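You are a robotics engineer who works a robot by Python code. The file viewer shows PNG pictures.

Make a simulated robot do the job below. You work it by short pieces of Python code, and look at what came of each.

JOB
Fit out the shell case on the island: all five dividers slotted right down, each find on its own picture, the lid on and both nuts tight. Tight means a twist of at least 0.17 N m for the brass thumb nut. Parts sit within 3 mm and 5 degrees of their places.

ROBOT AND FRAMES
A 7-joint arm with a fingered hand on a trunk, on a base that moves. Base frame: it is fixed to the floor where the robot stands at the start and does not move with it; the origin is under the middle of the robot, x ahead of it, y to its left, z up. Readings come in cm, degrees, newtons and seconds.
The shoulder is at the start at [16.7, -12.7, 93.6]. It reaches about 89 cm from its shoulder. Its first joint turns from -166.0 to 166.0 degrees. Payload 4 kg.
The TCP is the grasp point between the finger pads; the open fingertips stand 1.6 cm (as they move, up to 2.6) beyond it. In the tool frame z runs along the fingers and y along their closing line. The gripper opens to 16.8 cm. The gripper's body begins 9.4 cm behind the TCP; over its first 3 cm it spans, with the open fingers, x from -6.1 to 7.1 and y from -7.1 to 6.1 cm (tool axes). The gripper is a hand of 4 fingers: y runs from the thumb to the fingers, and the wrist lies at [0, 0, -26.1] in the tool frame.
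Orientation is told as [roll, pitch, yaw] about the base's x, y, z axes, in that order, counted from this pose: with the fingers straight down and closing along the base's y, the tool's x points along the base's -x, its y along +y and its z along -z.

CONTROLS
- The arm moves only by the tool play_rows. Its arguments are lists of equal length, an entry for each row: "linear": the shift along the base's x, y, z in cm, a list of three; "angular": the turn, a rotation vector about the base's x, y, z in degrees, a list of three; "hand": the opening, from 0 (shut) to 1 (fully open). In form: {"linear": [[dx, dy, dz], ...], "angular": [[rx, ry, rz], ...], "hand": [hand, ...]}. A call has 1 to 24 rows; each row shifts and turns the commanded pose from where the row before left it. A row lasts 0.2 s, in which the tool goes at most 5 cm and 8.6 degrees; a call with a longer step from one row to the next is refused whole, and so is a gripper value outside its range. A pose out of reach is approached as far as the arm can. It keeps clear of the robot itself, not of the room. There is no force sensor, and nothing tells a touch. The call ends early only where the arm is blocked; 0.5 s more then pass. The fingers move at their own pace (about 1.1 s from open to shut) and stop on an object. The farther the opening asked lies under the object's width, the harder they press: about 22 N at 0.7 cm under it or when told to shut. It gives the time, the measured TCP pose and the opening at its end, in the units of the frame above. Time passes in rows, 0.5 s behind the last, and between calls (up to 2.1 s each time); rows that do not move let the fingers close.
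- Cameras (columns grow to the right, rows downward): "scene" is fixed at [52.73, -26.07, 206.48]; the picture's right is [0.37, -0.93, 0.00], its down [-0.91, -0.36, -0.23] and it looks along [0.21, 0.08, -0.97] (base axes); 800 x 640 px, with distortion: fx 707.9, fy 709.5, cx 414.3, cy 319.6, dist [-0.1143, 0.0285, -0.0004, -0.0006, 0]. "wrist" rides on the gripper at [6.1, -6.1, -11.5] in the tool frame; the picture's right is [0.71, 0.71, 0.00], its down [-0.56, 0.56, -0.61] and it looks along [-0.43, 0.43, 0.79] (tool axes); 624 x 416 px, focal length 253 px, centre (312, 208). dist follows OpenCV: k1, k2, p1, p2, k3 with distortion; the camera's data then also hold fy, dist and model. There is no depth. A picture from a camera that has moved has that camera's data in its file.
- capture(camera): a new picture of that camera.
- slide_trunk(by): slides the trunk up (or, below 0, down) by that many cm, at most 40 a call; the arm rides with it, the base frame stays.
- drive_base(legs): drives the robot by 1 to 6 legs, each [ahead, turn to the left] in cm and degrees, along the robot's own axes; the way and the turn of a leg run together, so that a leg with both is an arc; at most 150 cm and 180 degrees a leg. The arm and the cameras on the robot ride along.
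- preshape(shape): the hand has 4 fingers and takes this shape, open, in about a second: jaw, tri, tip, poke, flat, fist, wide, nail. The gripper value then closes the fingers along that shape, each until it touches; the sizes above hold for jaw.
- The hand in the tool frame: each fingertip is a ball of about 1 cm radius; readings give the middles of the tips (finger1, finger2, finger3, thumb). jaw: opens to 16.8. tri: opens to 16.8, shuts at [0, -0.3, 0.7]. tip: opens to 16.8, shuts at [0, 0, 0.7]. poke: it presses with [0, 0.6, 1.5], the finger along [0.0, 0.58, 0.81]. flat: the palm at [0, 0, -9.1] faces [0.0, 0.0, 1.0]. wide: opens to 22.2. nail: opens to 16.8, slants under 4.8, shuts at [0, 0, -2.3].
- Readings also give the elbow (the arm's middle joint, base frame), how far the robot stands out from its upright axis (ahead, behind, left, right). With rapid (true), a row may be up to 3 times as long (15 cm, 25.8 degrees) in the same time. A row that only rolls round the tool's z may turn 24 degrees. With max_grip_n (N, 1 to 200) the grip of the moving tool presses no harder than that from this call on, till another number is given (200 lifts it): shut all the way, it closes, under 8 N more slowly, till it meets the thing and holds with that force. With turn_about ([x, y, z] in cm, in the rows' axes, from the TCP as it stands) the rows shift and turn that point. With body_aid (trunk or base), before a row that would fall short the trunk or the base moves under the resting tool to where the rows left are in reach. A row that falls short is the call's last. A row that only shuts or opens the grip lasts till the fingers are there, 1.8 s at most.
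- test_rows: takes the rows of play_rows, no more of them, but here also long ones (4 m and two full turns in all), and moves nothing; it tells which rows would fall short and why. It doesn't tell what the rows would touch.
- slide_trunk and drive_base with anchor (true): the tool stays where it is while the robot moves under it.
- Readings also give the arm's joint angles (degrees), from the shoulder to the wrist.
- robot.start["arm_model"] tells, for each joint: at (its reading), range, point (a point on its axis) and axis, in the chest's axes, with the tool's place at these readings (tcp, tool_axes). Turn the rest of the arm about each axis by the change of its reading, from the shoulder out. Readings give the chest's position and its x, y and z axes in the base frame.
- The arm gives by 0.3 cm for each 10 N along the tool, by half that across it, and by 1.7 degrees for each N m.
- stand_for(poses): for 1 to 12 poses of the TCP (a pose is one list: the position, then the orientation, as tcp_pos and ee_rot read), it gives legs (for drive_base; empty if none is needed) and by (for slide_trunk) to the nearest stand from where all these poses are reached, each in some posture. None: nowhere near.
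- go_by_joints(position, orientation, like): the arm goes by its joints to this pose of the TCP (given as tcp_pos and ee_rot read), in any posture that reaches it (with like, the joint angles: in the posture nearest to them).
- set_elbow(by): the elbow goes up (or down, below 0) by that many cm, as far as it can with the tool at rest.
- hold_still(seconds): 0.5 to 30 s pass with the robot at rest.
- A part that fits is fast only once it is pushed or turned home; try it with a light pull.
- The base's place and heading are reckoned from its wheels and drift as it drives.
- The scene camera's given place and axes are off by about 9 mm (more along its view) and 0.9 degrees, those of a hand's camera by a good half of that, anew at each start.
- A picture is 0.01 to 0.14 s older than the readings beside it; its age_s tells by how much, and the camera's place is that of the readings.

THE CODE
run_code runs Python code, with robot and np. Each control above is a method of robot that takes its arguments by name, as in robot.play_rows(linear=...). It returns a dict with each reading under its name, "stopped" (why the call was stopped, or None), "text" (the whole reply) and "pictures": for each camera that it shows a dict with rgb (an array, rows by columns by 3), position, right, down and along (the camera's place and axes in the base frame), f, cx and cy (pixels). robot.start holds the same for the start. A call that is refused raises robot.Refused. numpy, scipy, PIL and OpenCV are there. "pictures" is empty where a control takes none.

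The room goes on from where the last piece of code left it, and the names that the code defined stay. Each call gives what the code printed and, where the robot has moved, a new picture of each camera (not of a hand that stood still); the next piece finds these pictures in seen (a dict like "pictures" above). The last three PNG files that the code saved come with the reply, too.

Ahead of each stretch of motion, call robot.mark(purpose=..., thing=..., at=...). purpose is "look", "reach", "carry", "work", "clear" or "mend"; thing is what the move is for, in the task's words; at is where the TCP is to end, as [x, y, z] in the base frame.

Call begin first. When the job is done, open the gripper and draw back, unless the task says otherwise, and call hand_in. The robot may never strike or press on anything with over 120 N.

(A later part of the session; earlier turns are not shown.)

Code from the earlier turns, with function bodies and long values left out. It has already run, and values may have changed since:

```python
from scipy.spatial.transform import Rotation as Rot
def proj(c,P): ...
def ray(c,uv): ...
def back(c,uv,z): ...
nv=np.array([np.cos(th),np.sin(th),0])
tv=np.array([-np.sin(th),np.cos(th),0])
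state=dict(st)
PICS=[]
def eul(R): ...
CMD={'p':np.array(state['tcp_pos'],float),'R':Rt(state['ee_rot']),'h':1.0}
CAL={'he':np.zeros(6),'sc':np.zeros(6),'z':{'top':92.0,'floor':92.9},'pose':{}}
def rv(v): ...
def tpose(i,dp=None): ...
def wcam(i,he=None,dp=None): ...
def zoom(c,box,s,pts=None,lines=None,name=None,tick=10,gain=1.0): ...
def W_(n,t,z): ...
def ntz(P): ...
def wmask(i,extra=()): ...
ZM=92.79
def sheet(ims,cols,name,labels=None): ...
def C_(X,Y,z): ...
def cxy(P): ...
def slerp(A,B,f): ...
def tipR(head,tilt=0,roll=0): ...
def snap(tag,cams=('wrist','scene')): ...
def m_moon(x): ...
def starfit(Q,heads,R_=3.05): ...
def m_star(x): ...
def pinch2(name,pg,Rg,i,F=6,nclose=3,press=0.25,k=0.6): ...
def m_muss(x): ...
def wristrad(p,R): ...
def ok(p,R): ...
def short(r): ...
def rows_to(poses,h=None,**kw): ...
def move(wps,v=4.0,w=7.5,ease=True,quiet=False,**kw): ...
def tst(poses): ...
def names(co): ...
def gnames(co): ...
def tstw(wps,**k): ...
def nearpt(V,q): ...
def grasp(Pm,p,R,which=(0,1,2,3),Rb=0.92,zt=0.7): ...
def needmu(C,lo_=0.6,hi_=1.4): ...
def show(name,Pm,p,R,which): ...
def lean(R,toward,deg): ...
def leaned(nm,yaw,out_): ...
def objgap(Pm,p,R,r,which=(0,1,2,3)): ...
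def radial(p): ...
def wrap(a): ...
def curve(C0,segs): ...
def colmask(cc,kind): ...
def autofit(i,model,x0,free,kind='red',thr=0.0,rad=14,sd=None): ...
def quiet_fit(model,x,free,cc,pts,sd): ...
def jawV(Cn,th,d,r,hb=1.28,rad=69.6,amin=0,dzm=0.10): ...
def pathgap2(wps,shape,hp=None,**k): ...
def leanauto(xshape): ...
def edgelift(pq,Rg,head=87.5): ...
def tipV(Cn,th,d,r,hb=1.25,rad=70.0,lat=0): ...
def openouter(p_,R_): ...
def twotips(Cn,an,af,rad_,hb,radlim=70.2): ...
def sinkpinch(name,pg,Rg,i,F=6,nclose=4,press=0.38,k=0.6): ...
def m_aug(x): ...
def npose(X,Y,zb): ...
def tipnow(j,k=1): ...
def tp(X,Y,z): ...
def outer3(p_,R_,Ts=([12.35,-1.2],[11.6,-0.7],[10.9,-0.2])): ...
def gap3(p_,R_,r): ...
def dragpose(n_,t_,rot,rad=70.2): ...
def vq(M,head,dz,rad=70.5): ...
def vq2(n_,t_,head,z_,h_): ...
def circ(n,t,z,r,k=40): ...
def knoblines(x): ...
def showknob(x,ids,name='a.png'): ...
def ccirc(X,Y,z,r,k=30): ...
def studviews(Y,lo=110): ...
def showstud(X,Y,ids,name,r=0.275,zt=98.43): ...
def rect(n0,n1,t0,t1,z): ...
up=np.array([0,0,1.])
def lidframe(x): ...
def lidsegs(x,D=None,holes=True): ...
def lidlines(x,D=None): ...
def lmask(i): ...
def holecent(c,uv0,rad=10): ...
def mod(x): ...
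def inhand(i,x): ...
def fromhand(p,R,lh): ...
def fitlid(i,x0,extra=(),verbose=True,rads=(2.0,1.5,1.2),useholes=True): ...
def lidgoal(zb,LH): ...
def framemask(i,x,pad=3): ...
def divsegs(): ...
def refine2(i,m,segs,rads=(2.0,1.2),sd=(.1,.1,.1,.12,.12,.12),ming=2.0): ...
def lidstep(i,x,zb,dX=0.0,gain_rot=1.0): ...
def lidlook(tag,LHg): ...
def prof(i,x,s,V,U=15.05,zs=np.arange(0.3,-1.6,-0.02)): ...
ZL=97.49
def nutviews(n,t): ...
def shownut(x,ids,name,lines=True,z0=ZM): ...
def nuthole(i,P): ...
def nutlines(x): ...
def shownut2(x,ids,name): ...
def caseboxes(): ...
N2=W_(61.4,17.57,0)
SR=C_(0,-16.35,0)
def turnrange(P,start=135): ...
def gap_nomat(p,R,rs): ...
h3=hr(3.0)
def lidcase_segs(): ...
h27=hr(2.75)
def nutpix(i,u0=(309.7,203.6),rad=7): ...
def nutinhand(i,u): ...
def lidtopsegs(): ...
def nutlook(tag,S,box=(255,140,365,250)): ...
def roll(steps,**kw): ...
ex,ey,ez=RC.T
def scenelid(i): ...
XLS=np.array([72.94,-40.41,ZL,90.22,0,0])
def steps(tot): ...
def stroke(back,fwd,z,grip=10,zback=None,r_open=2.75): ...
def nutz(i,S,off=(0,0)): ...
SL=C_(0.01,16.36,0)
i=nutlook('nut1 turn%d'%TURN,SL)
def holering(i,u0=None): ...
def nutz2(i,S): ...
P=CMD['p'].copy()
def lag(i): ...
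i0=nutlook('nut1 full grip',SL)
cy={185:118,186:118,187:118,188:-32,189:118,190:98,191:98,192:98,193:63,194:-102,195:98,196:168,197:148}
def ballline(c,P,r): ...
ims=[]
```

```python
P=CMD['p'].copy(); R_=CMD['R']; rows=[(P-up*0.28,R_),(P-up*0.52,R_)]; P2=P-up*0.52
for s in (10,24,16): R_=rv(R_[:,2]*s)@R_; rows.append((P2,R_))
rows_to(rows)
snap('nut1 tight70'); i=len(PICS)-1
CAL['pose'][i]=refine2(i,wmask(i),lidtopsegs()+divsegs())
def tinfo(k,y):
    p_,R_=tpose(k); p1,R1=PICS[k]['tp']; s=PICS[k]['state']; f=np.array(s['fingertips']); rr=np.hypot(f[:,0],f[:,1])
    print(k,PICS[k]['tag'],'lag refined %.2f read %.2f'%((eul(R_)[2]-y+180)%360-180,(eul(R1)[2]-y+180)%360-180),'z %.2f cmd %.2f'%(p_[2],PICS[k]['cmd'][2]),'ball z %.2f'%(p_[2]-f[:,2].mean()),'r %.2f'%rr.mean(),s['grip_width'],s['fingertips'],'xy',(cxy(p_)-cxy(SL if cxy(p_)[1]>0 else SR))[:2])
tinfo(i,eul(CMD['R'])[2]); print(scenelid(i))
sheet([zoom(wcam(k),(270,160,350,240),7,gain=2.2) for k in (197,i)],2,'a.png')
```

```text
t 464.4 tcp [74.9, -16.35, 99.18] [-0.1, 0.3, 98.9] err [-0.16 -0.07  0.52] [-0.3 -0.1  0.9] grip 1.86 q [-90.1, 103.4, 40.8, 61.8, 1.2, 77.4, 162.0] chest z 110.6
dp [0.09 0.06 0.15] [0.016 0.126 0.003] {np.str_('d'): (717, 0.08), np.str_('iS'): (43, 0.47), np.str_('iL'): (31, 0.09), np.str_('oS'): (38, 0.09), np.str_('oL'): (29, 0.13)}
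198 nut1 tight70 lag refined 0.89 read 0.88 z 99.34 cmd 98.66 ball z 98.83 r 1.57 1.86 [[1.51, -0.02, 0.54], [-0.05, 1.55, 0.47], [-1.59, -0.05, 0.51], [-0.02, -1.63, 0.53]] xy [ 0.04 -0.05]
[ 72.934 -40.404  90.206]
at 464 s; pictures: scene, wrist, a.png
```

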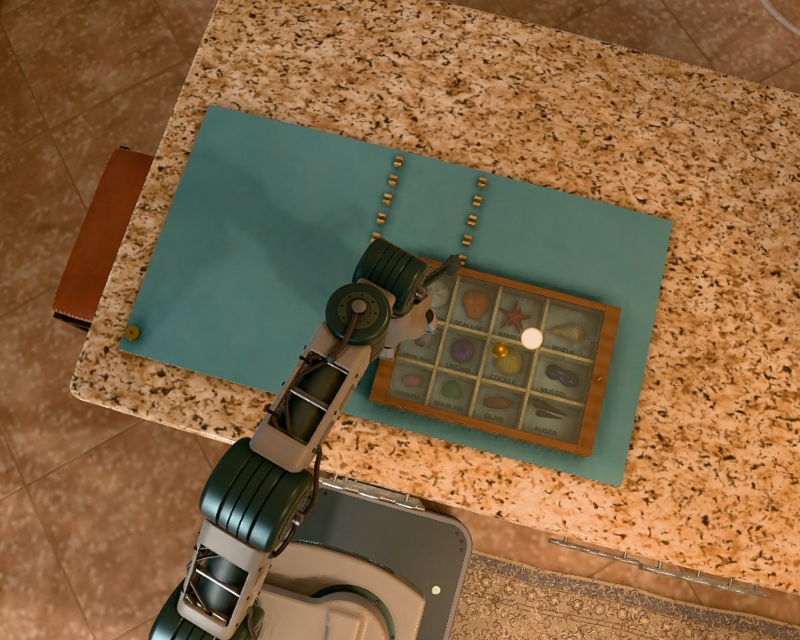

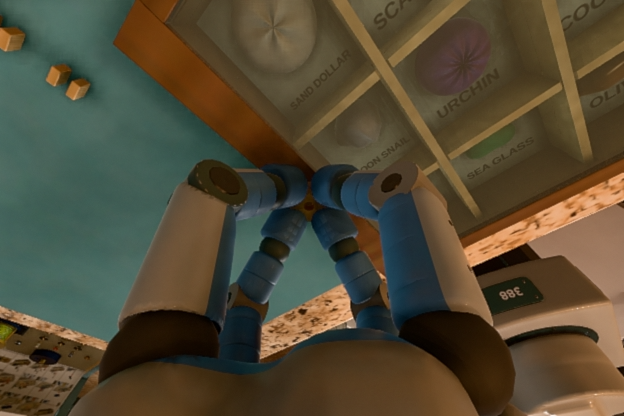

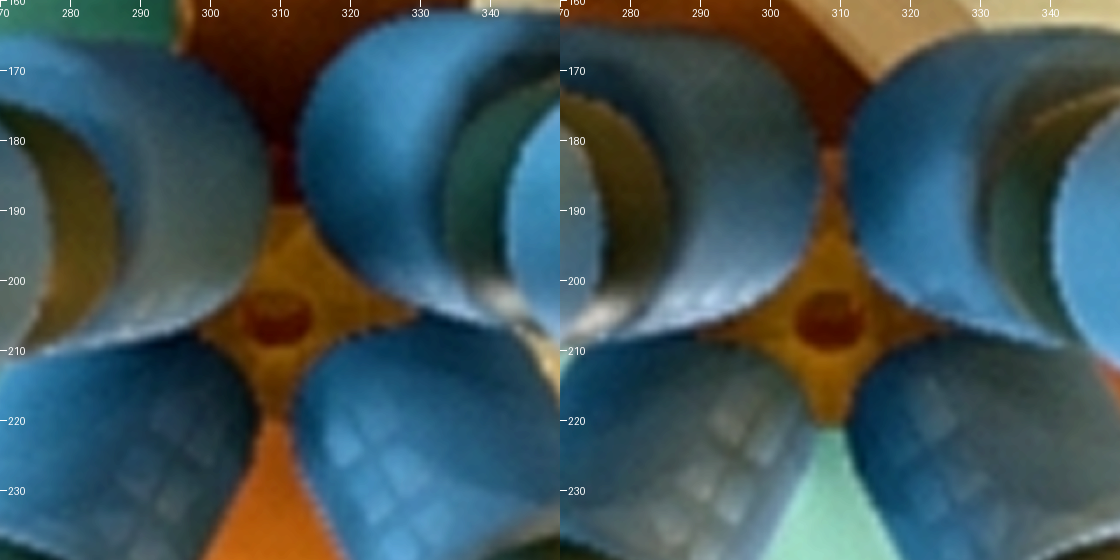

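```python
P=CMD['p'].copy(); R_=CMD['R']; robot.mark(purpose='clear',thing='nut',at=(SL+up*101.3).round(2).tolist())
rows_to([(np.r_[P[:2],99.35],R_,h3),(np.r_[P[:2],99.6],R_,h3),(np.r_[P[:2],100.5],rv(up*4)@R_,h3),(np.r_[P[:2],101.4],rv(up*10)@R_,h3)])
snap('nut1 free'); i=len(PICS)-1
CAL['pose'][i]=refine2(i,wmask(i),lidtopsegs()+divsegs())
c=wcam(i); u0=proj(c,SL+up*98.83)[0]; u,r_=holering(i,u0); v=ray(c,u); o=c['position']-SL; s=-(o[:2]@v[:2])/(v[:2]@v[:2]); print(u,r_,(o+v*s).round(3),scenelid(i))
n_,t_=ntz(SL)[:2]
sheet([zoom(c,(275,155,345,220),9,gain=2.0,lines=L) for L in (None,nutlines([n_,t_,98.83,1.2,.9,ZL,.8]))],2,'a.png')
```

```text
t 466.1 tcp [74.88, -16.25, 101.37] [0.2, 0.2, 107.7] err [-0.18  0.03 -0.03] [-0.3  0.1 -0.3] grip 4.29 q [-88.2, 101.6, 38.6, 61.1, 1.8, 80.4, 152.4] chest z 110.53
dp [0.12 0.05 0.04] [-0.002  0.079  0.023] {np.str_('d'): (663, 0.07), np.str_('iS'): (32, 0.32), np.str_('iL'): (28, 0.08), np.str_('oS'): (39, 0.06), np.str_('oL'): (25, 0.25)}
[308.615722   186.78378558] 4.809843968839142 [ 0.001  0.001 98.835] [ 72.931 -40.403  90.228]
at 466 s; pictures: scene, wrist, a.png
```

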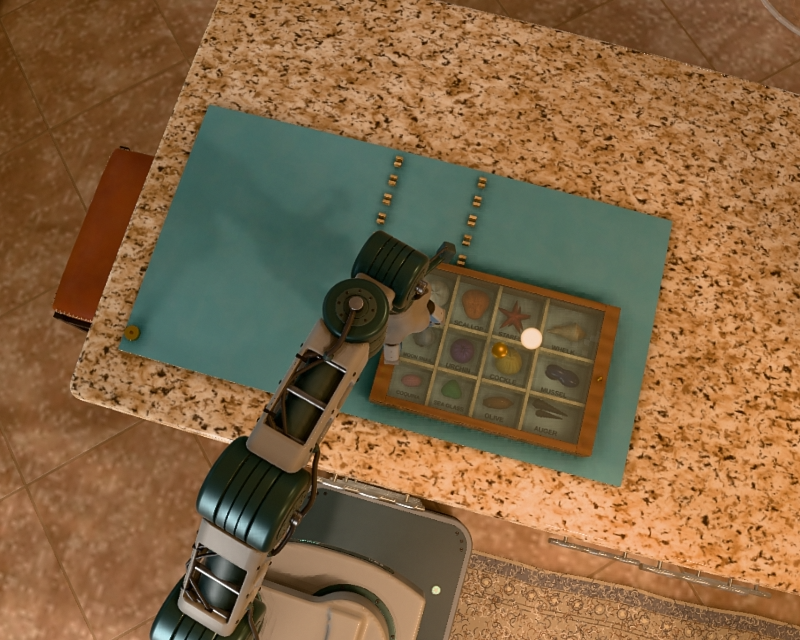

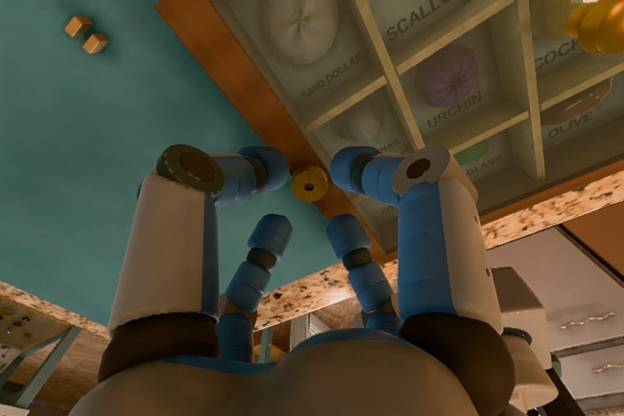

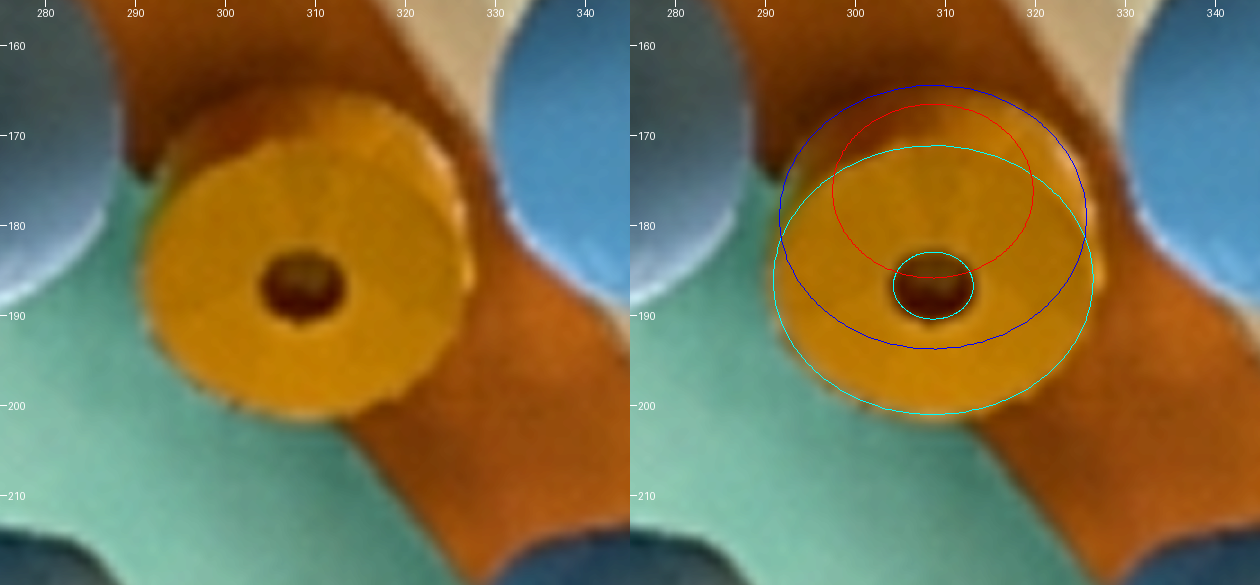

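```python
NUTB=[[-1.25,1.25,15.1,17.6,98.85]]
robot.mark(purpose='reach',thing='nut',at=(N2+up*94.7).round(2).tolist())
R_a=CMD['R']; RN2=tipR(25)
wps=[(W_(71.6,-19.5,102.2),slerp(R_a,RN2,.13),h3),(W_(63,11.5,100.8),slerp(R_a,RN2,.83),h3),(N2+up*97.2+nv*0.1,RN2,h3,3.0)]
g=pathgap2(wps,'jaw',w=8.2); print(g,tstw(wps,w=8.2)); assert min(g)>0.5
move(wps,w=8.2)
snap('nut2 pre'); i=len(PICS)-1; print(i,ntz(tpose(i)[0]),state['fingertips'])
c=wcam(i); u=nuthole(i,N2+up*94.01); u,r_=holering(i,u); NP=back(c,u,94.01); print(u,r_,ntz(NP))
zoom(c,(240,110,385,250),6,lines=nutlines([NP@nv,NP@tv,94.01,1.2,.9,92.7,.8]),name='a.png',gain=1.3);
```

```text
[0.9, 1.2, 2.0, 4.9, 7.1, 6.9, 6.8, 6.6, 6.5, 6.3, 6.2, 4.8, 3.3, 2.5] (14, 'every row is in reach')
t 469.6 tcp [59.27, 24.05, 97.38] [0.3, 0.2, -148.9] err [-0.06  0.15  0.18] [-0.2 -0.3  0.1] grip 4.26 q [-107.0, 69.1, 47.2, 54.5, 1.5, 78.1, 100.7] chest z 110.54
200 [61.44 17.63 97.32] [[3.03, -0.03, 0.69], [0.13, 3.01, 0.57], [-3.07, 0.04, 0.68], [0.02, -3.02, 0.59]]
[309.15504306 181.56326204] 4.704621291294909 [61.45 17.54 94.01]
at 470 s; pictures: scene, wrist, a.png
```

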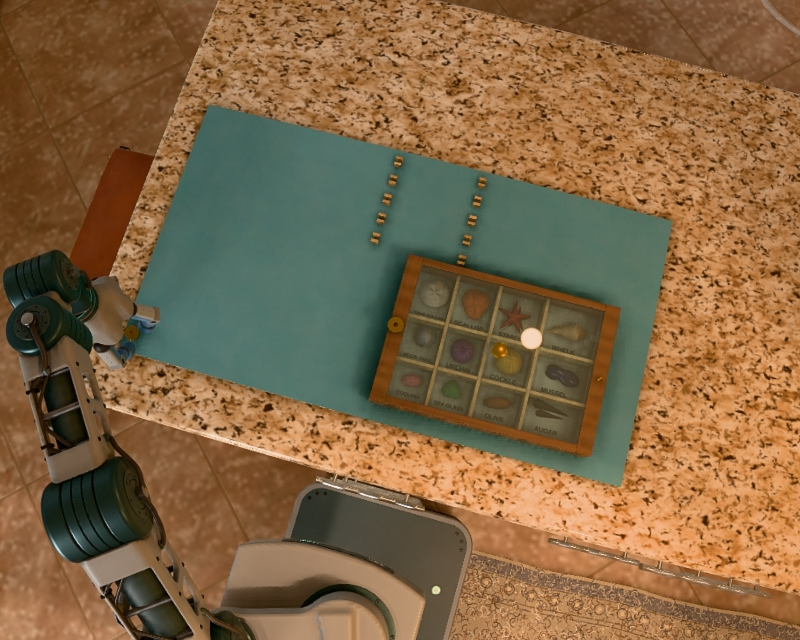

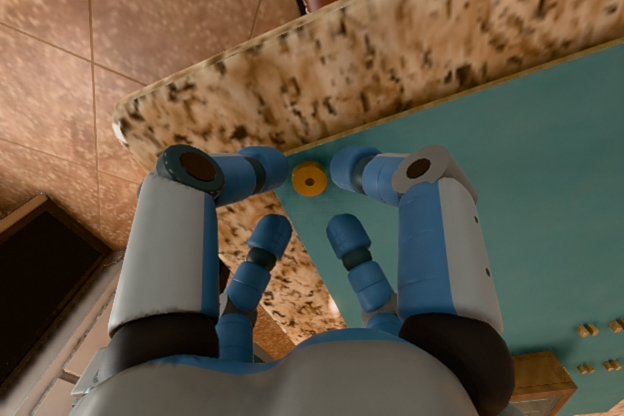

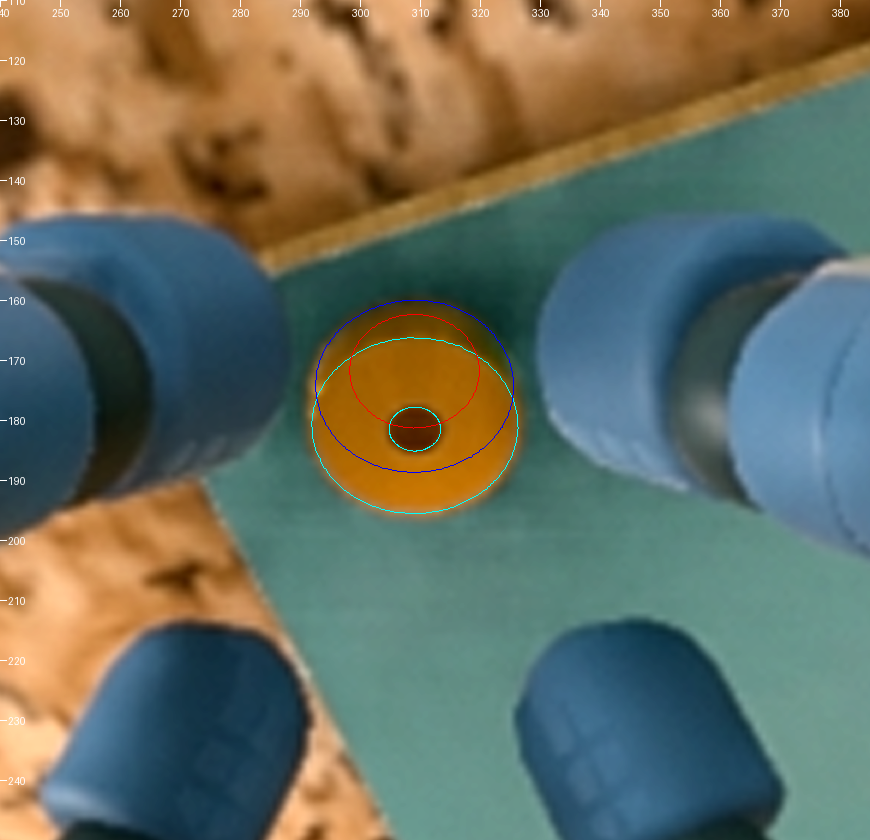

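```python
i=200; p_,R_=tpose(i)
G=CMD['p']+(np.r_[NP[:2],ZM+1.97]-p_); print(ntz(G))
p0=CMD['p'].copy(); hz=(G-p0)*[1,1,0]; dz=(G-p0)*[0,0,1]
rows_to([(p0+hz*.7+dz*.25,RN2,h3),(p0+hz+dz*.6,RN2,h27),(p0+hz+dz*.88,RN2,h27),(G,RN2,h27),(G,RN2,0.0),(G-up*.15,RN2,0.0),(G-up*.3,RN2,0.0)],max_grip_n=10)
snap('nut2 grip'); i=len(PICS)-1; print(i,ntz(tpose(i)[0]),ntz(CMD['p']),state['fingertips'])
u=nutpix(i); nh=nutinhand(i,u); print(u,nh)
rr=np.hypot(*np.array(state['fingertips'])[:,:2].T)
if 1.75<rr.mean()<2.1 and 0.45<nh[2]<0.75:
    robot.mark(purpose='carry',thing='nut',at=(SR+up*100).round(2).tolist())
    p0=CMD['p'].copy()
    rows_to([(p0+up*z,rv(up*a)@RN2) for z,a in ((0.3,0),(0.8,0),(1.6,3),(2.4,9),(3.0,15))])
    snap('nut2 lifted'); i=len(PICS)-1; print(i,ntz(tpose(i)[0]),ntz(CMD['p']),state['fingertips'])
    u=nutpix(i); print(u,nutinhand(i,u))
sheet([zoom(wcam(k),(270,160,350,240),8,gain=1.7) for k in (201,i)],2,'a.png')
```

```text
[61.51 17.48 94.64]
t 472.1 tcp [59.12, 23.79, 94.65] [0.3, 0.0, -148.9] err [-0.23 -0.02  0.31] [-0.3 -0.2  0.1] grip 2.23 q [-107.9, 70.2, 49.0, 56.7, 0.8, 74.5, 101.2] chest z 110.52
201 [61.23 17.46 94.63] [61.51 17.48 94.34] [[1.75, 0.07, 0.65], [0.03, 2.01, 0.58], [-2.05, -0.01, 0.68], [0.04, -1.9, 0.58]]
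[308.34593433 205.49747022] [-0.014 -0.015  0.457]
t 473.6 tcp [59.25, 23.78, 97.4] [0.3, 0.2, -133.9] err [-0.1  -0.03  0.06] [-0.1 -0.4  0.1] grip 2.21 q [-106.5, 68.8, 46.3, 55.7, 1.3, 77.8, 85.8] chest z 110.23
202 [61.48 17.36 97.33] [61.51 17.48 97.34] [[1.75, 0.07, 0.65], [0.03, 2.01, 0.58], [-2.05, -0.01, 0.68], [-0.02, -1.97, 0.61]]
[308.48350885 205.36778151] [-0.009 -0.009  0.47 ]
at 474 s; pictures: scene, wrist, a.png
```

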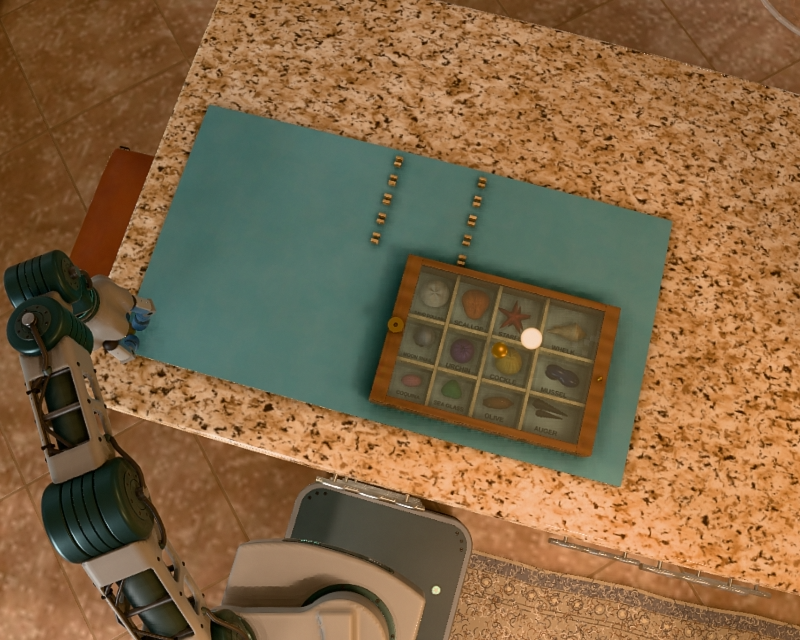

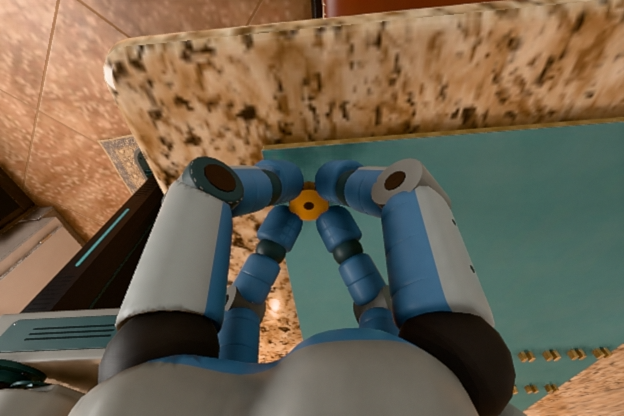

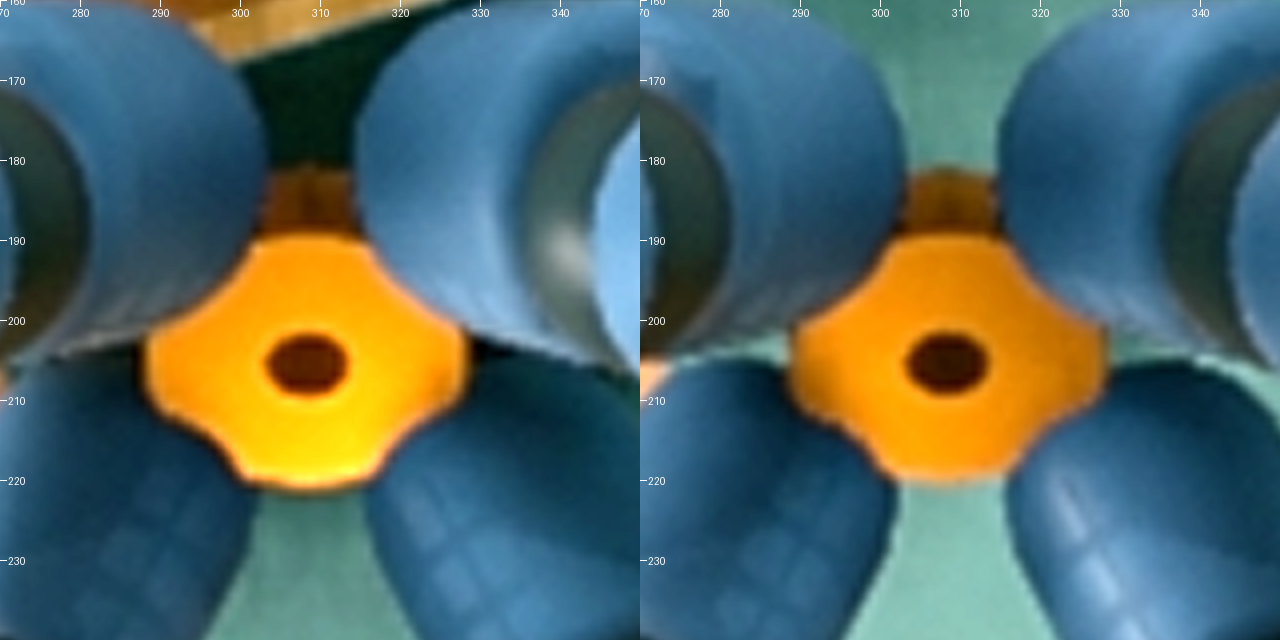

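```python
SR=C_(0.0,-16.35,0); R_a=CMD['R']; RS=tipR(208); NH=1.33
NIH=np.array([-0.10,0.07,0.62]); HP=np.array([NIH+[0,0,NH]])
PH=SR+up*101.0-RS@(NIH*[1,1,0])+nv*0.08
wps=[(W_(61.9,14,100.3),tipR(50),0.0,3.0),(W_(65.5,-8,103.2),tipR(100),0.0),(W_(71.3,-46,103.5),tipR(184),0.0),(W_(72.8,-55,102.3),tipR(204),0.0),(PH,RS,0.0,2.0)]
g=pathgap2(wps,'jaw',hp=HP,v=3.8,w=8.4); print(g,tstw(wps,v=3.8,w=8.4)); assert min(g[:-2])>1.0
move(wps,v=3.8,w=8.4)
def nutlook2(tag,S,box=(255,140,365,250)):
    snap(tag); i=len(PICS)-1
    CAL['pose'][i]=refine2(i,wmask(i),lidtopsegs()+divsegs(),sd=(.2,.2,.2,.2,.2,.2))
    p_,R_=tpose(i); c=wcam(i); u,r_=holering(i); f=np.array(state['fingertips'])
    o=R_.T@(c['position']-p_); v=R_.T@ray(c,u); m=f[:,:2].mean(0)*2*0.8; s=((m-o[:2])@v[:2])/(v[:2]@v[:2]); nh=o+v*s
    bot=p_+R_@(nh+[0,0,NH])
    print(i,'tcp',ntz(p_),'cmd',ntz(CMD['p']),state['fingertips'],'\n pix',u.round(2),'in hand',nh.round(2),'bottom-stud',cxy(bot)-cxy(S),'tcp-stud',(cxy(p_)-cxy(S))[:2],'tilt',ntz(np.degrees(R_[:,2]))[:2],'top on axis',nutz(i,S),nutz2(i,S)[2])
    X,Y=cxy(S)[:2]; zoom(c,box,7,lines=[(ccirc(X,Y,z,.29),'red') for z in (ZL,98.43)],name='a.png',gain=1.6); return i
i=nutlook2('nut2 hover',SR); print(scenelid(i))
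```

```text
[3.1, 4.5, 5.7, 6.2, 6.7, 7.2, 7.6, 8.1, 8.4, 8.2, 5.5, 4.0, 3.6, 3.6, 3.9, 3.1, 1.7, 1.7, 2.5, 3.5, 2.6, 1.2, 0.6] (23, 'every row is in reach')
t 478.6 tcp [78.7, -49.02, 100.99] [0.0, 0.4, 33.9] err [ 0.12 -0.15 -0.01] [-0.2  0.3 -0.1] grip 2.08 q [-38.8, 89.2, 54.6, 34.6, -20.2, 90.9, -148.7] chest z 110.86
dp [ 0.   -0.1   0.15] [-0.065  0.034 -0.132] {np.str_('iS'): (11, 0.2), np.str_('d'): (224, 0.11), np.str_('iL'): (47, 0.24), np.str_('oL'): (47, 0.21)}
203 tcp [ 73.06 -57.12 101.08] cmd [ 73.04 -56.82 101.  ] [[1.75, 0.07, 0.65], [0.03, 2.01, 0.58], [-2.05, -0.01, 0.68], [-0.02, -1.97, 0.61]] 
 pix [308.35 205.57] in hand [-0.09  0.06  0.59] bottom-stud [ 0.08 -0.33 99.16] tcp-stud [ 0.04 -0.42] tilt [-0.38 -0.23] top on axis (100.113, -0.184) 100.122
[ 72.915 -40.458  90.235]
at 479 s; pictures: scene, wrist, a.png
```

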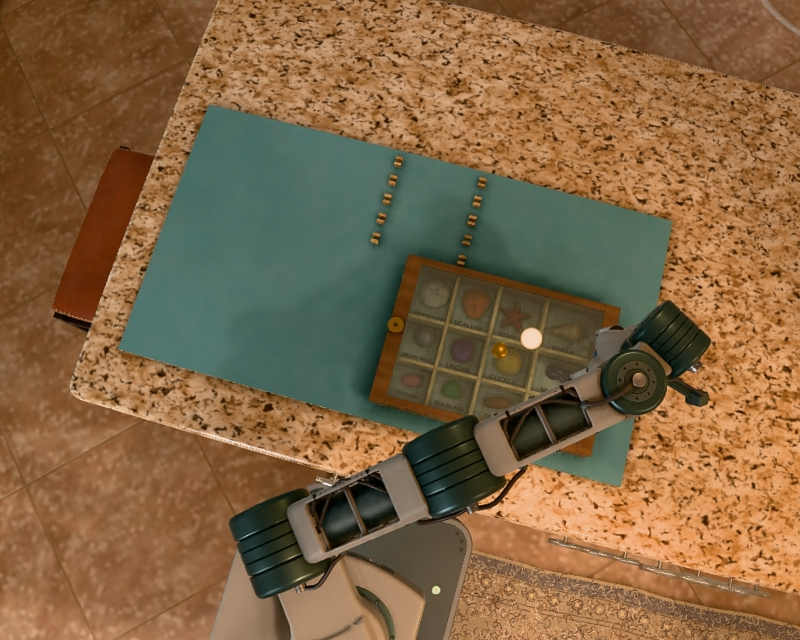

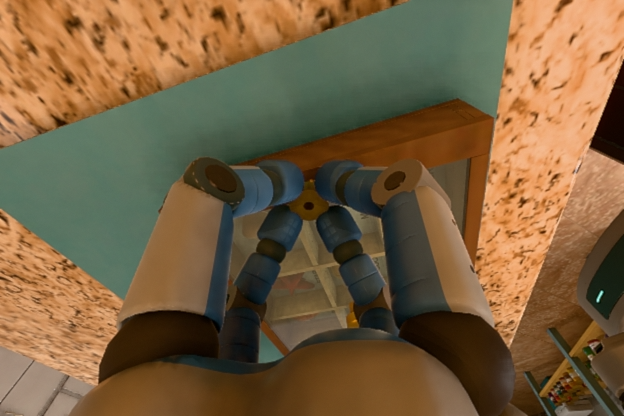

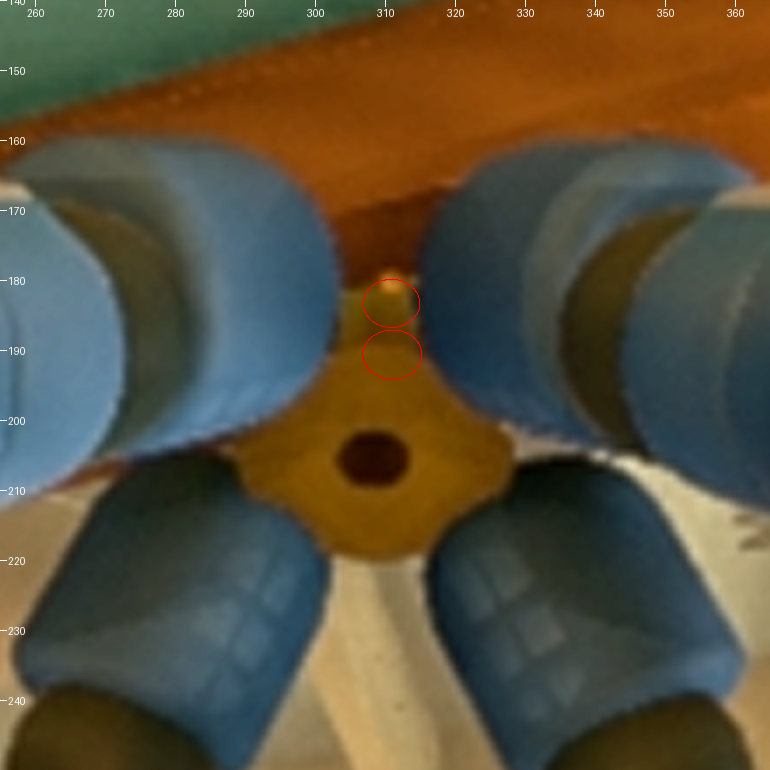

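```python
c=wcam(203)
L=lidlines(XLS)+[([s[0],s[1]],'red') for s in divsegs()]+[([C_(-11.97,-17.43,z),C_(11.97,-17.43,z)],'cyan') for z in (96.675,ZM)]
zoom(c,(220,90,510,350),4.6,lines=L,name='a.png',tick=20,gain=1.4);
def lidcase2():
    S=lidsegs(XLS,holes=False); o,R=lidframe(XLS); out=[s[:3] for s in S]
    return out
dp=refine2(203,wmask(203),lidcase2()+divsegs(),sd=(.2,.2,.2,.2,.2,.2))
```

```text
dp [-0.01 -0.07  0.15] [-0.106  0.016 -0.178] {np.str_('d'): (224, 0.13), np.str_('iS'): (11, 0.1), np.str_('iL'): (46, 0.25), np.str_('oS'): (36, 0.16), np.str_('oL'): (46, 0.21)}
at 479 s; pictures: a.png
```

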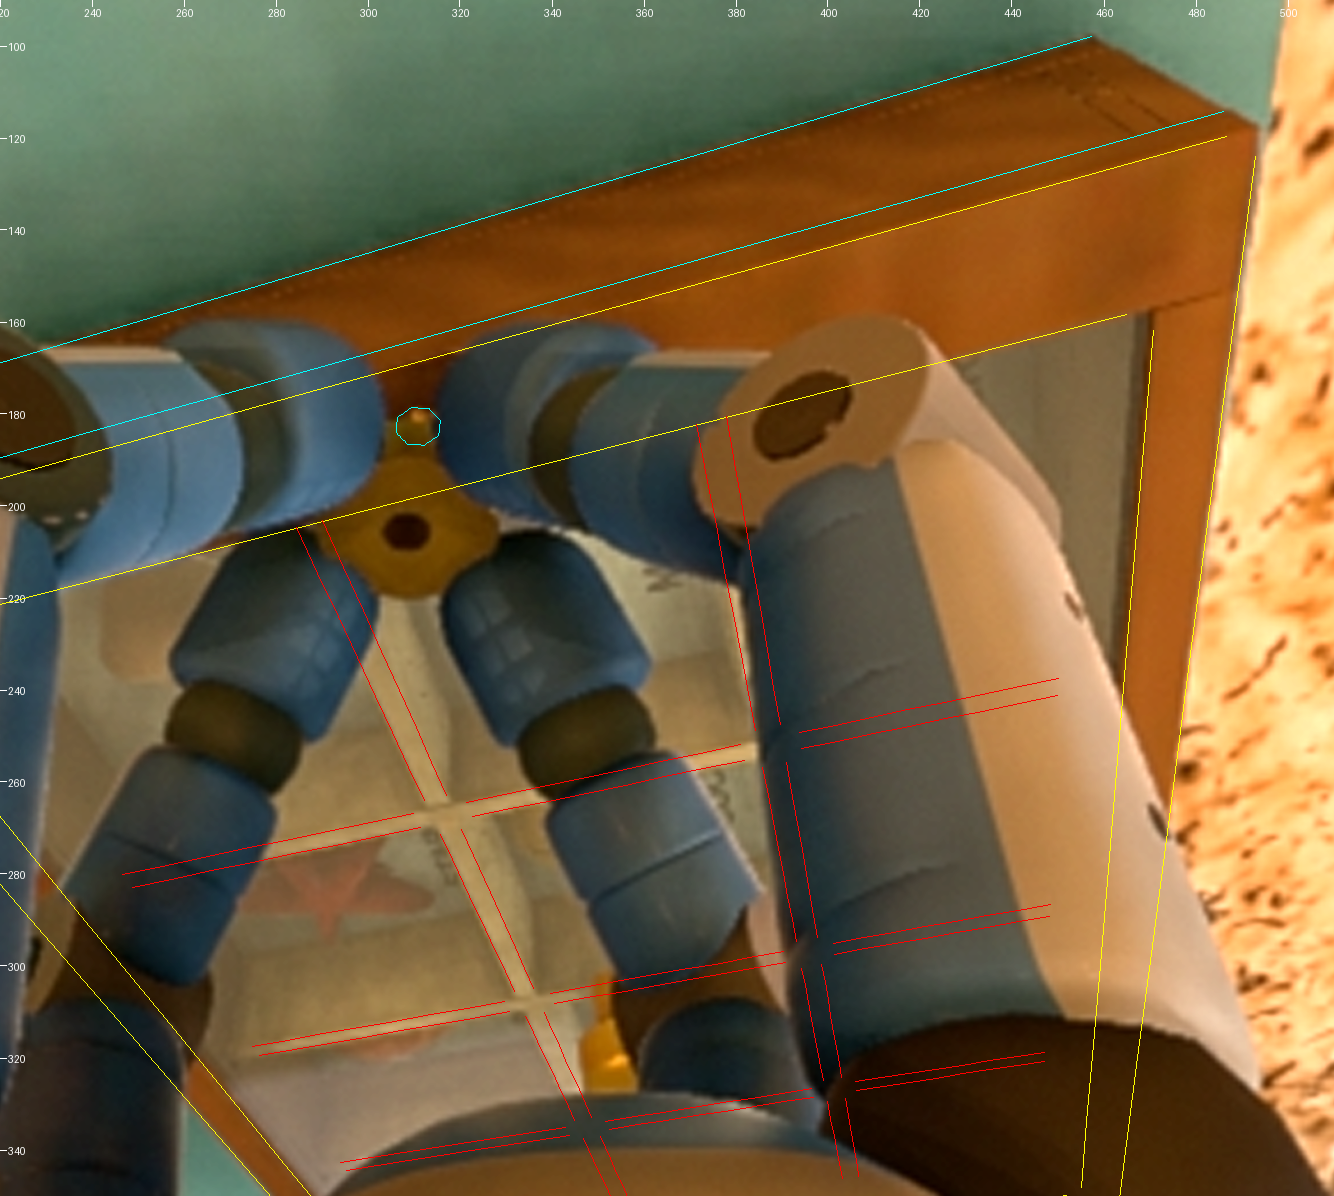

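```python
p0=CMD['p'].copy(); hz=-ex*0.06+ey*0.28
rows_to([(p0+hz*.6-up*0.2,RS),(p0+hz-up*0.42,RS),(p0+hz-up*0.52,RS)])
i=nutlook2('nut2 low',SR)
```

```text
t 479.7 tcp [78.59, -48.64, 100.49] [0.0, 0.2, 33.7] err [ 0.1  -0.04  0.01] [-0.1  0.2 -0.3] grip 2.09 q [-41.1, 91.2, 55.9, 33.3, -20.5, 90.9, -148.0] chest z 110.85
dp [-0.03 -0.09  0.06] [-0.075  0.119 -0.068] {np.str_('iS'): (12, 0.24), np.str_('d'): (213, 0.1), np.str_('iL'): (38, 0.12), np.str_('oL'): (49, 0.15)}
204 tcp [ 73.02 -56.66 100.53] cmd [ 72.98 -56.54 100.48] [[1.75, 0.07, 0.65], [0.03, 2.01, 0.58], [-2.05, -0.01, 0.68], [-0.02, -1.97, 0.61]] 
 pix [308.35 205.54] in hand [-0.09  0.06  0.6 ] bottom-stud [ 0.05  0.14 98.6 ] tcp-stud [0.   0.05] tilt [-0.36 -0.21] top on axis (100.135, -0.002) 100.141
at 480 s; pictures: scene, wrist, a.png
```

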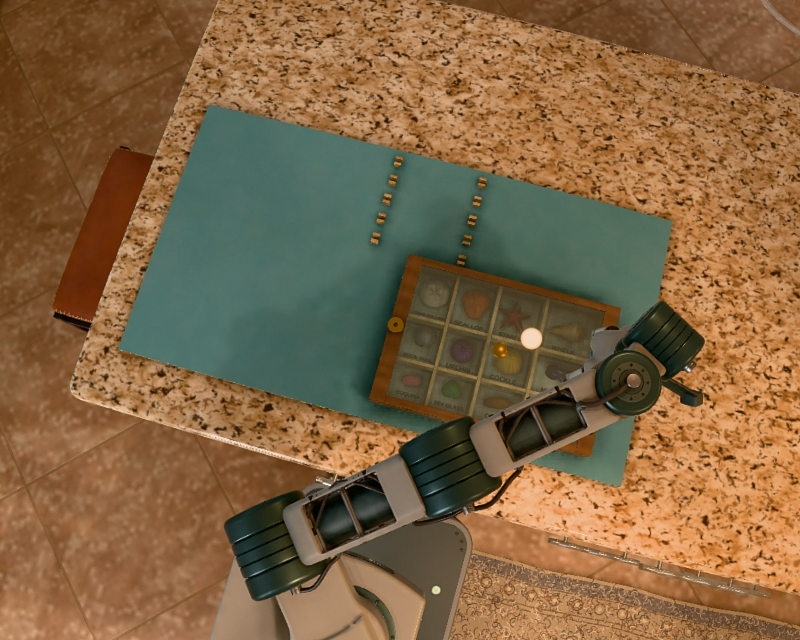

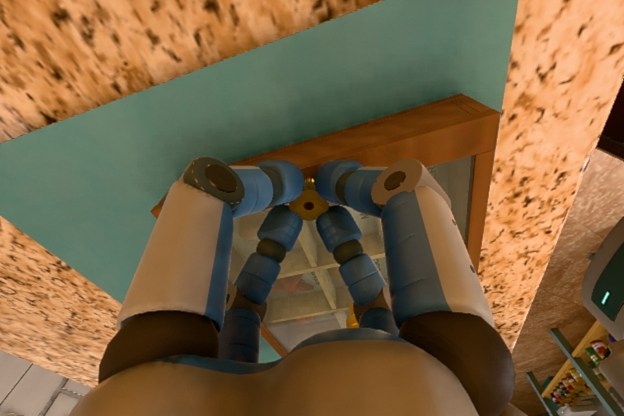

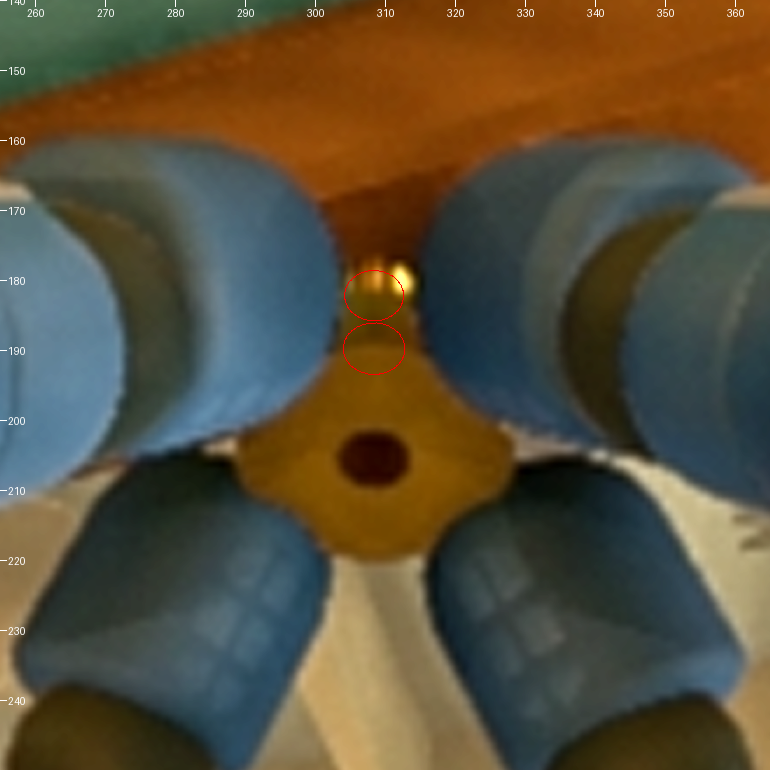

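```python
p0=CMD['p'].copy(); hz=-ex*0.03-ey*0.10
rows_to([(p0+hz-up*d,RS) for d in (0.1,0.35,0.65,0.9)])
i=nutlook2('nut2 on thread',SR)
```

```text
t 481.1 tcp [78.33, -48.77, 99.8] [0.0, 0.1, 34.0] err [-0.14 -0.07  0.22] [-0.1  0.1  0. ] grip 2.15 q [-41.6, 92.1, 56.9, 32.7, -21.0, 90.4, -148.1] chest z 110.86
dp [ 0.12 -0.16  0.11] [-0.041  0.104 -0.14 ] {np.str_('iS'): (12, 0.17), np.str_('d'): (205, 0.11), np.str_('iL'): (36, 0.14), np.str_('oL'): (39, 0.1)}
205 tcp [ 72.92 -56.86  99.87] cmd [ 72.95 -56.64  99.58] [[1.75, 0.07, 0.65], [-0.02, 1.91, 0.63], [-2.05, -0.01, 0.68], [-0.02, -1.97, 0.61]] 
 pix [307.95 205.71] in hand [-0.1   0.04  0.56] bottom-stud [-0.03 -0.08 97.98] tcp-stud [-0.1  -0.16] tilt [-0.24 -0.06] top on axis (99.192, 0.004) 99.196
at 481 s; pictures: scene, wrist, a.png
```

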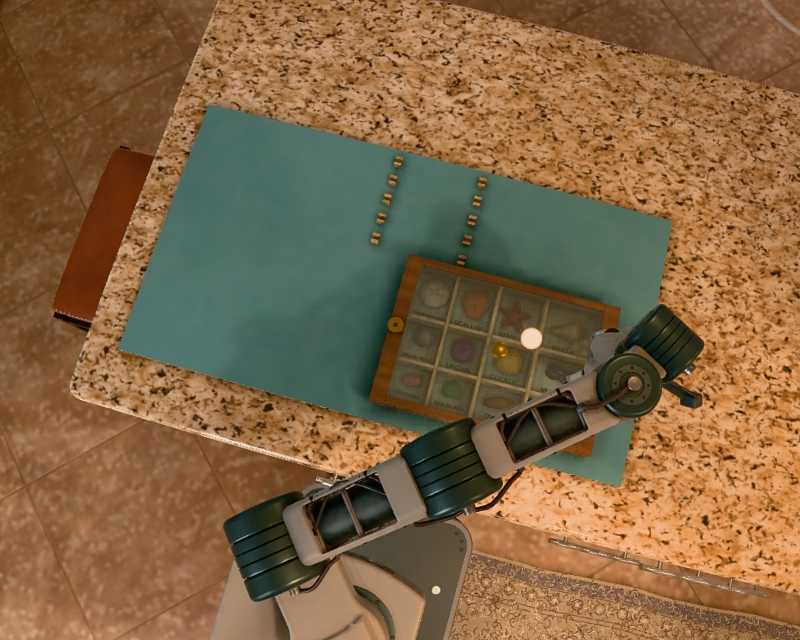

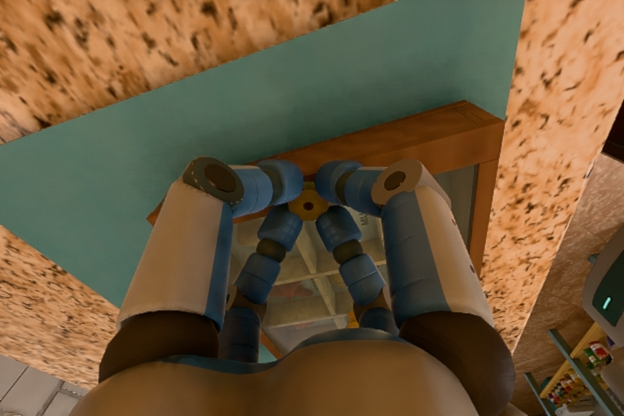

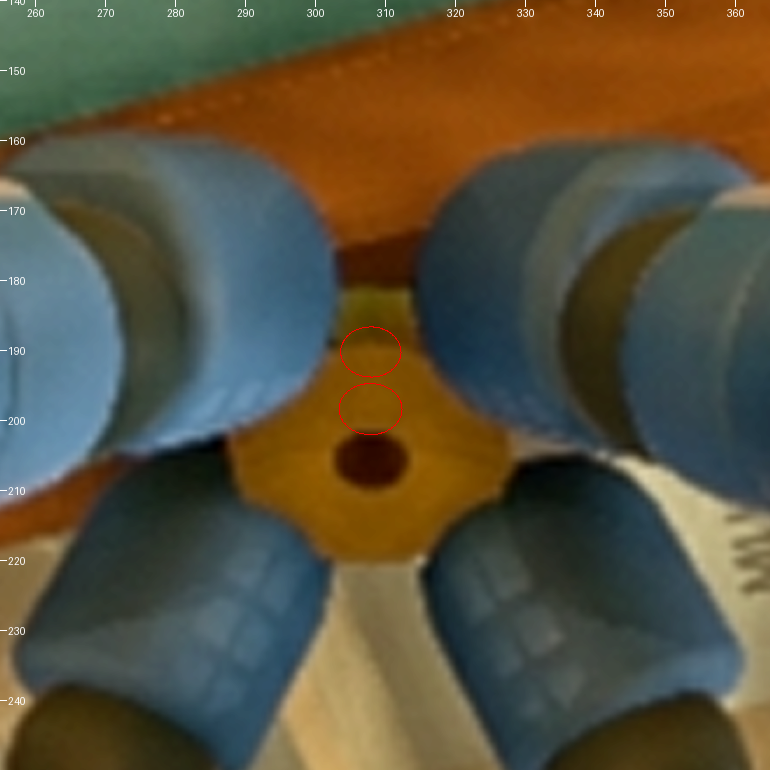

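```python
robot.mark(purpose='work',thing='nut',at=(SR+up*99.35).round(2).tolist())
P=CMD['p']+nv*0.05+tv*0.03; R_=CMD['R']; rows=[]
for s in [8]+[(330-8-12)/13]*13+[12]: R_=rv(R_[:,2]*s)@R_; rows.append((P,R_))
rows_to(rows); TURN=330
i=nutlook2('nut2 turn%d'%TURN,SR); print(TURN,scenelid(i))
```

```text
t 484.6 tcp [78.4, -48.67, 99.65] [-0.2, -0.1, 63.7] err [-0.12 -0.    0.07] [ 0.  -0.2 -0.3] grip 2.15 q [-41.1, 85.5, 56.4, 33.4, 22.5, 90.2, 144.7] chest z 110.58
dp [ 0.05 -0.11  0.07] [-0.02   0.087 -0.087] {np.str_('iS'): (10, 0.2), np.str_('d'): (201, 0.11), np.str_('iL'): (20, 0.78), np.str_('oL'): (36, 0.09)}
206 tcp [ 73.   -56.76  99.74] cmd [ 73.   -56.61  99.58] [[1.79, 0.05, 0.71], [-0.02, 1.91, 0.63], [-1.87, -0.06, 0.7], [-0.02, -1.97, 0.61]] 
 pix [308.47 205.15] in hand [-0.02  0.    0.51] bottom-stud [-0.01 -0.04 97.9 ] tcp-stud [-0.02 -0.06] tilt [ 0.11 -0.1 ] top on axis (99.171, 0.02) 99.179
330 [ 72.911 -40.437  90.234]
at 485 s; pictures: scene, wrist, a.png
```

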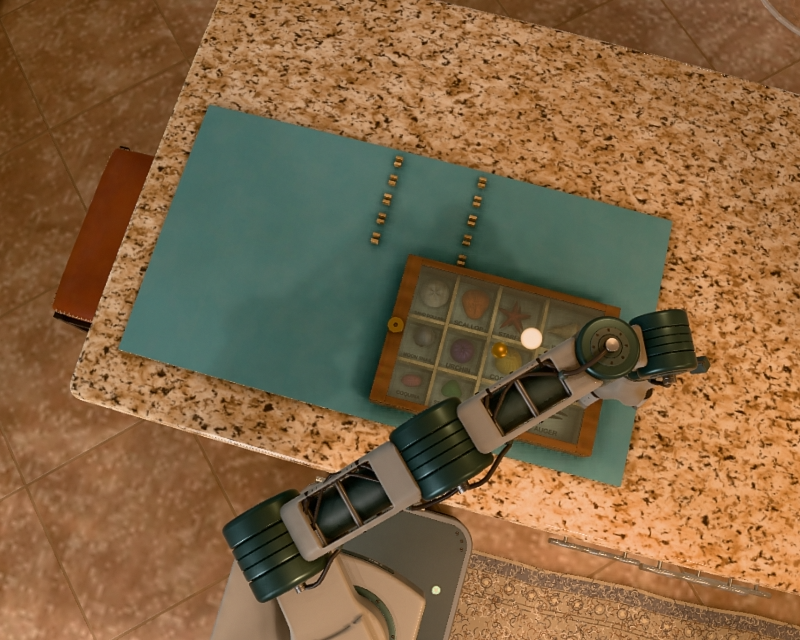

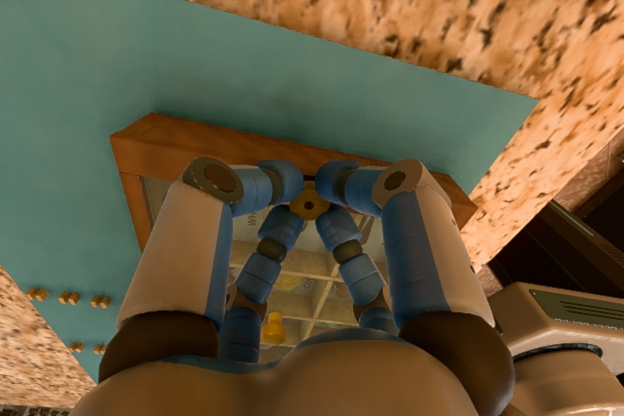

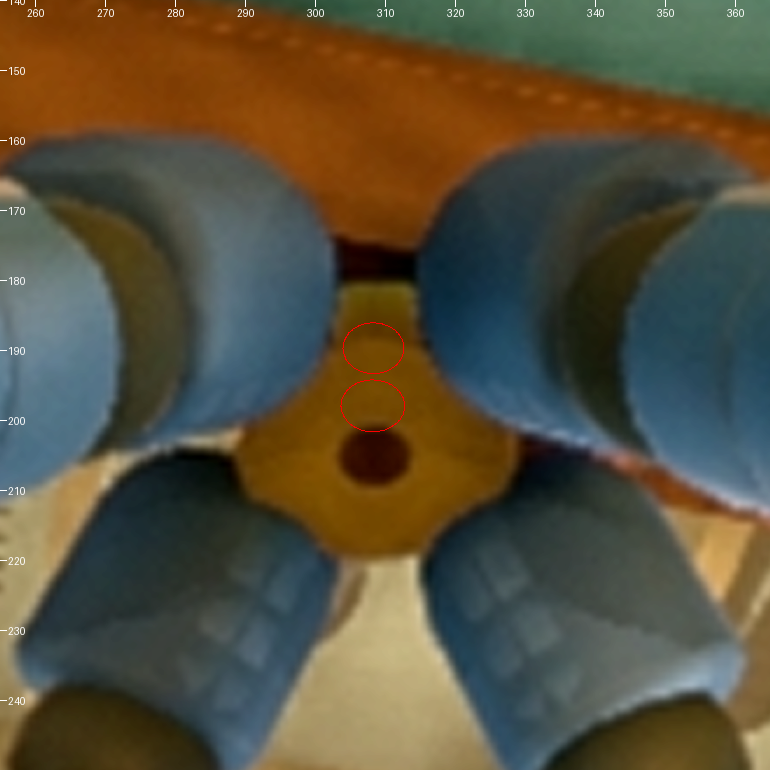

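```python
stroke(305,325,99.56); TURN+=325
i=nutlook2('nut2 turn%d'%TURN,SR); print(TURN,scenelid(i))
```

```text
t 489.7 tcp [78.52, -48.8, 99.54] [0.3, 0.0, 9.0] err [ 0.   -0.13 -0.02] [0.3 0.  0. ] grip 1.89 q [-40.2, 90.5, 55.2, 35.1, -19.2, 89.9, -124.7] chest z 110.24
t 493.1 tcp [78.5, -48.76, 99.49] [0.2, 0.1, 43.9] err [-0.02 -0.09 -0.07] [ 0.1  0.2 -0.1] grip 1.89 q [-38.5, 81.1, 55.9, 34.2, 34.8, 90.0, 154.0] chest z 110.34
dp [ 0.07 -0.08  0.07] [-0.029  0.072  0.05 ] {np.str_('iS'): (7, 0.07), np.str_('d'): (257, 0.14), np.str_('iL'): (13, 0.08), np.str_('oL'): (28, 0.13)}
207 tcp [ 73.08 -56.77  99.53] cmd [ 73.   -56.61  99.56] [[1.96, 0.0, 0.57], [-0.07, 1.94, 0.68], [-1.91, 0.02, 0.56], [0.09, -1.85, 0.67]] 
 pix [309.94 205.95] in hand [0.05 0.06 0.43] bottom-stud [-0.01 -0.05 97.78] tcp-stud [ 0.07 -0.07] tilt [-0.2  0. ] top on axis (99.041, 0.007) 99.043
655 [ 72.907 -40.437  90.207]
at 493 s; pictures: scene, wrist, a.png
```

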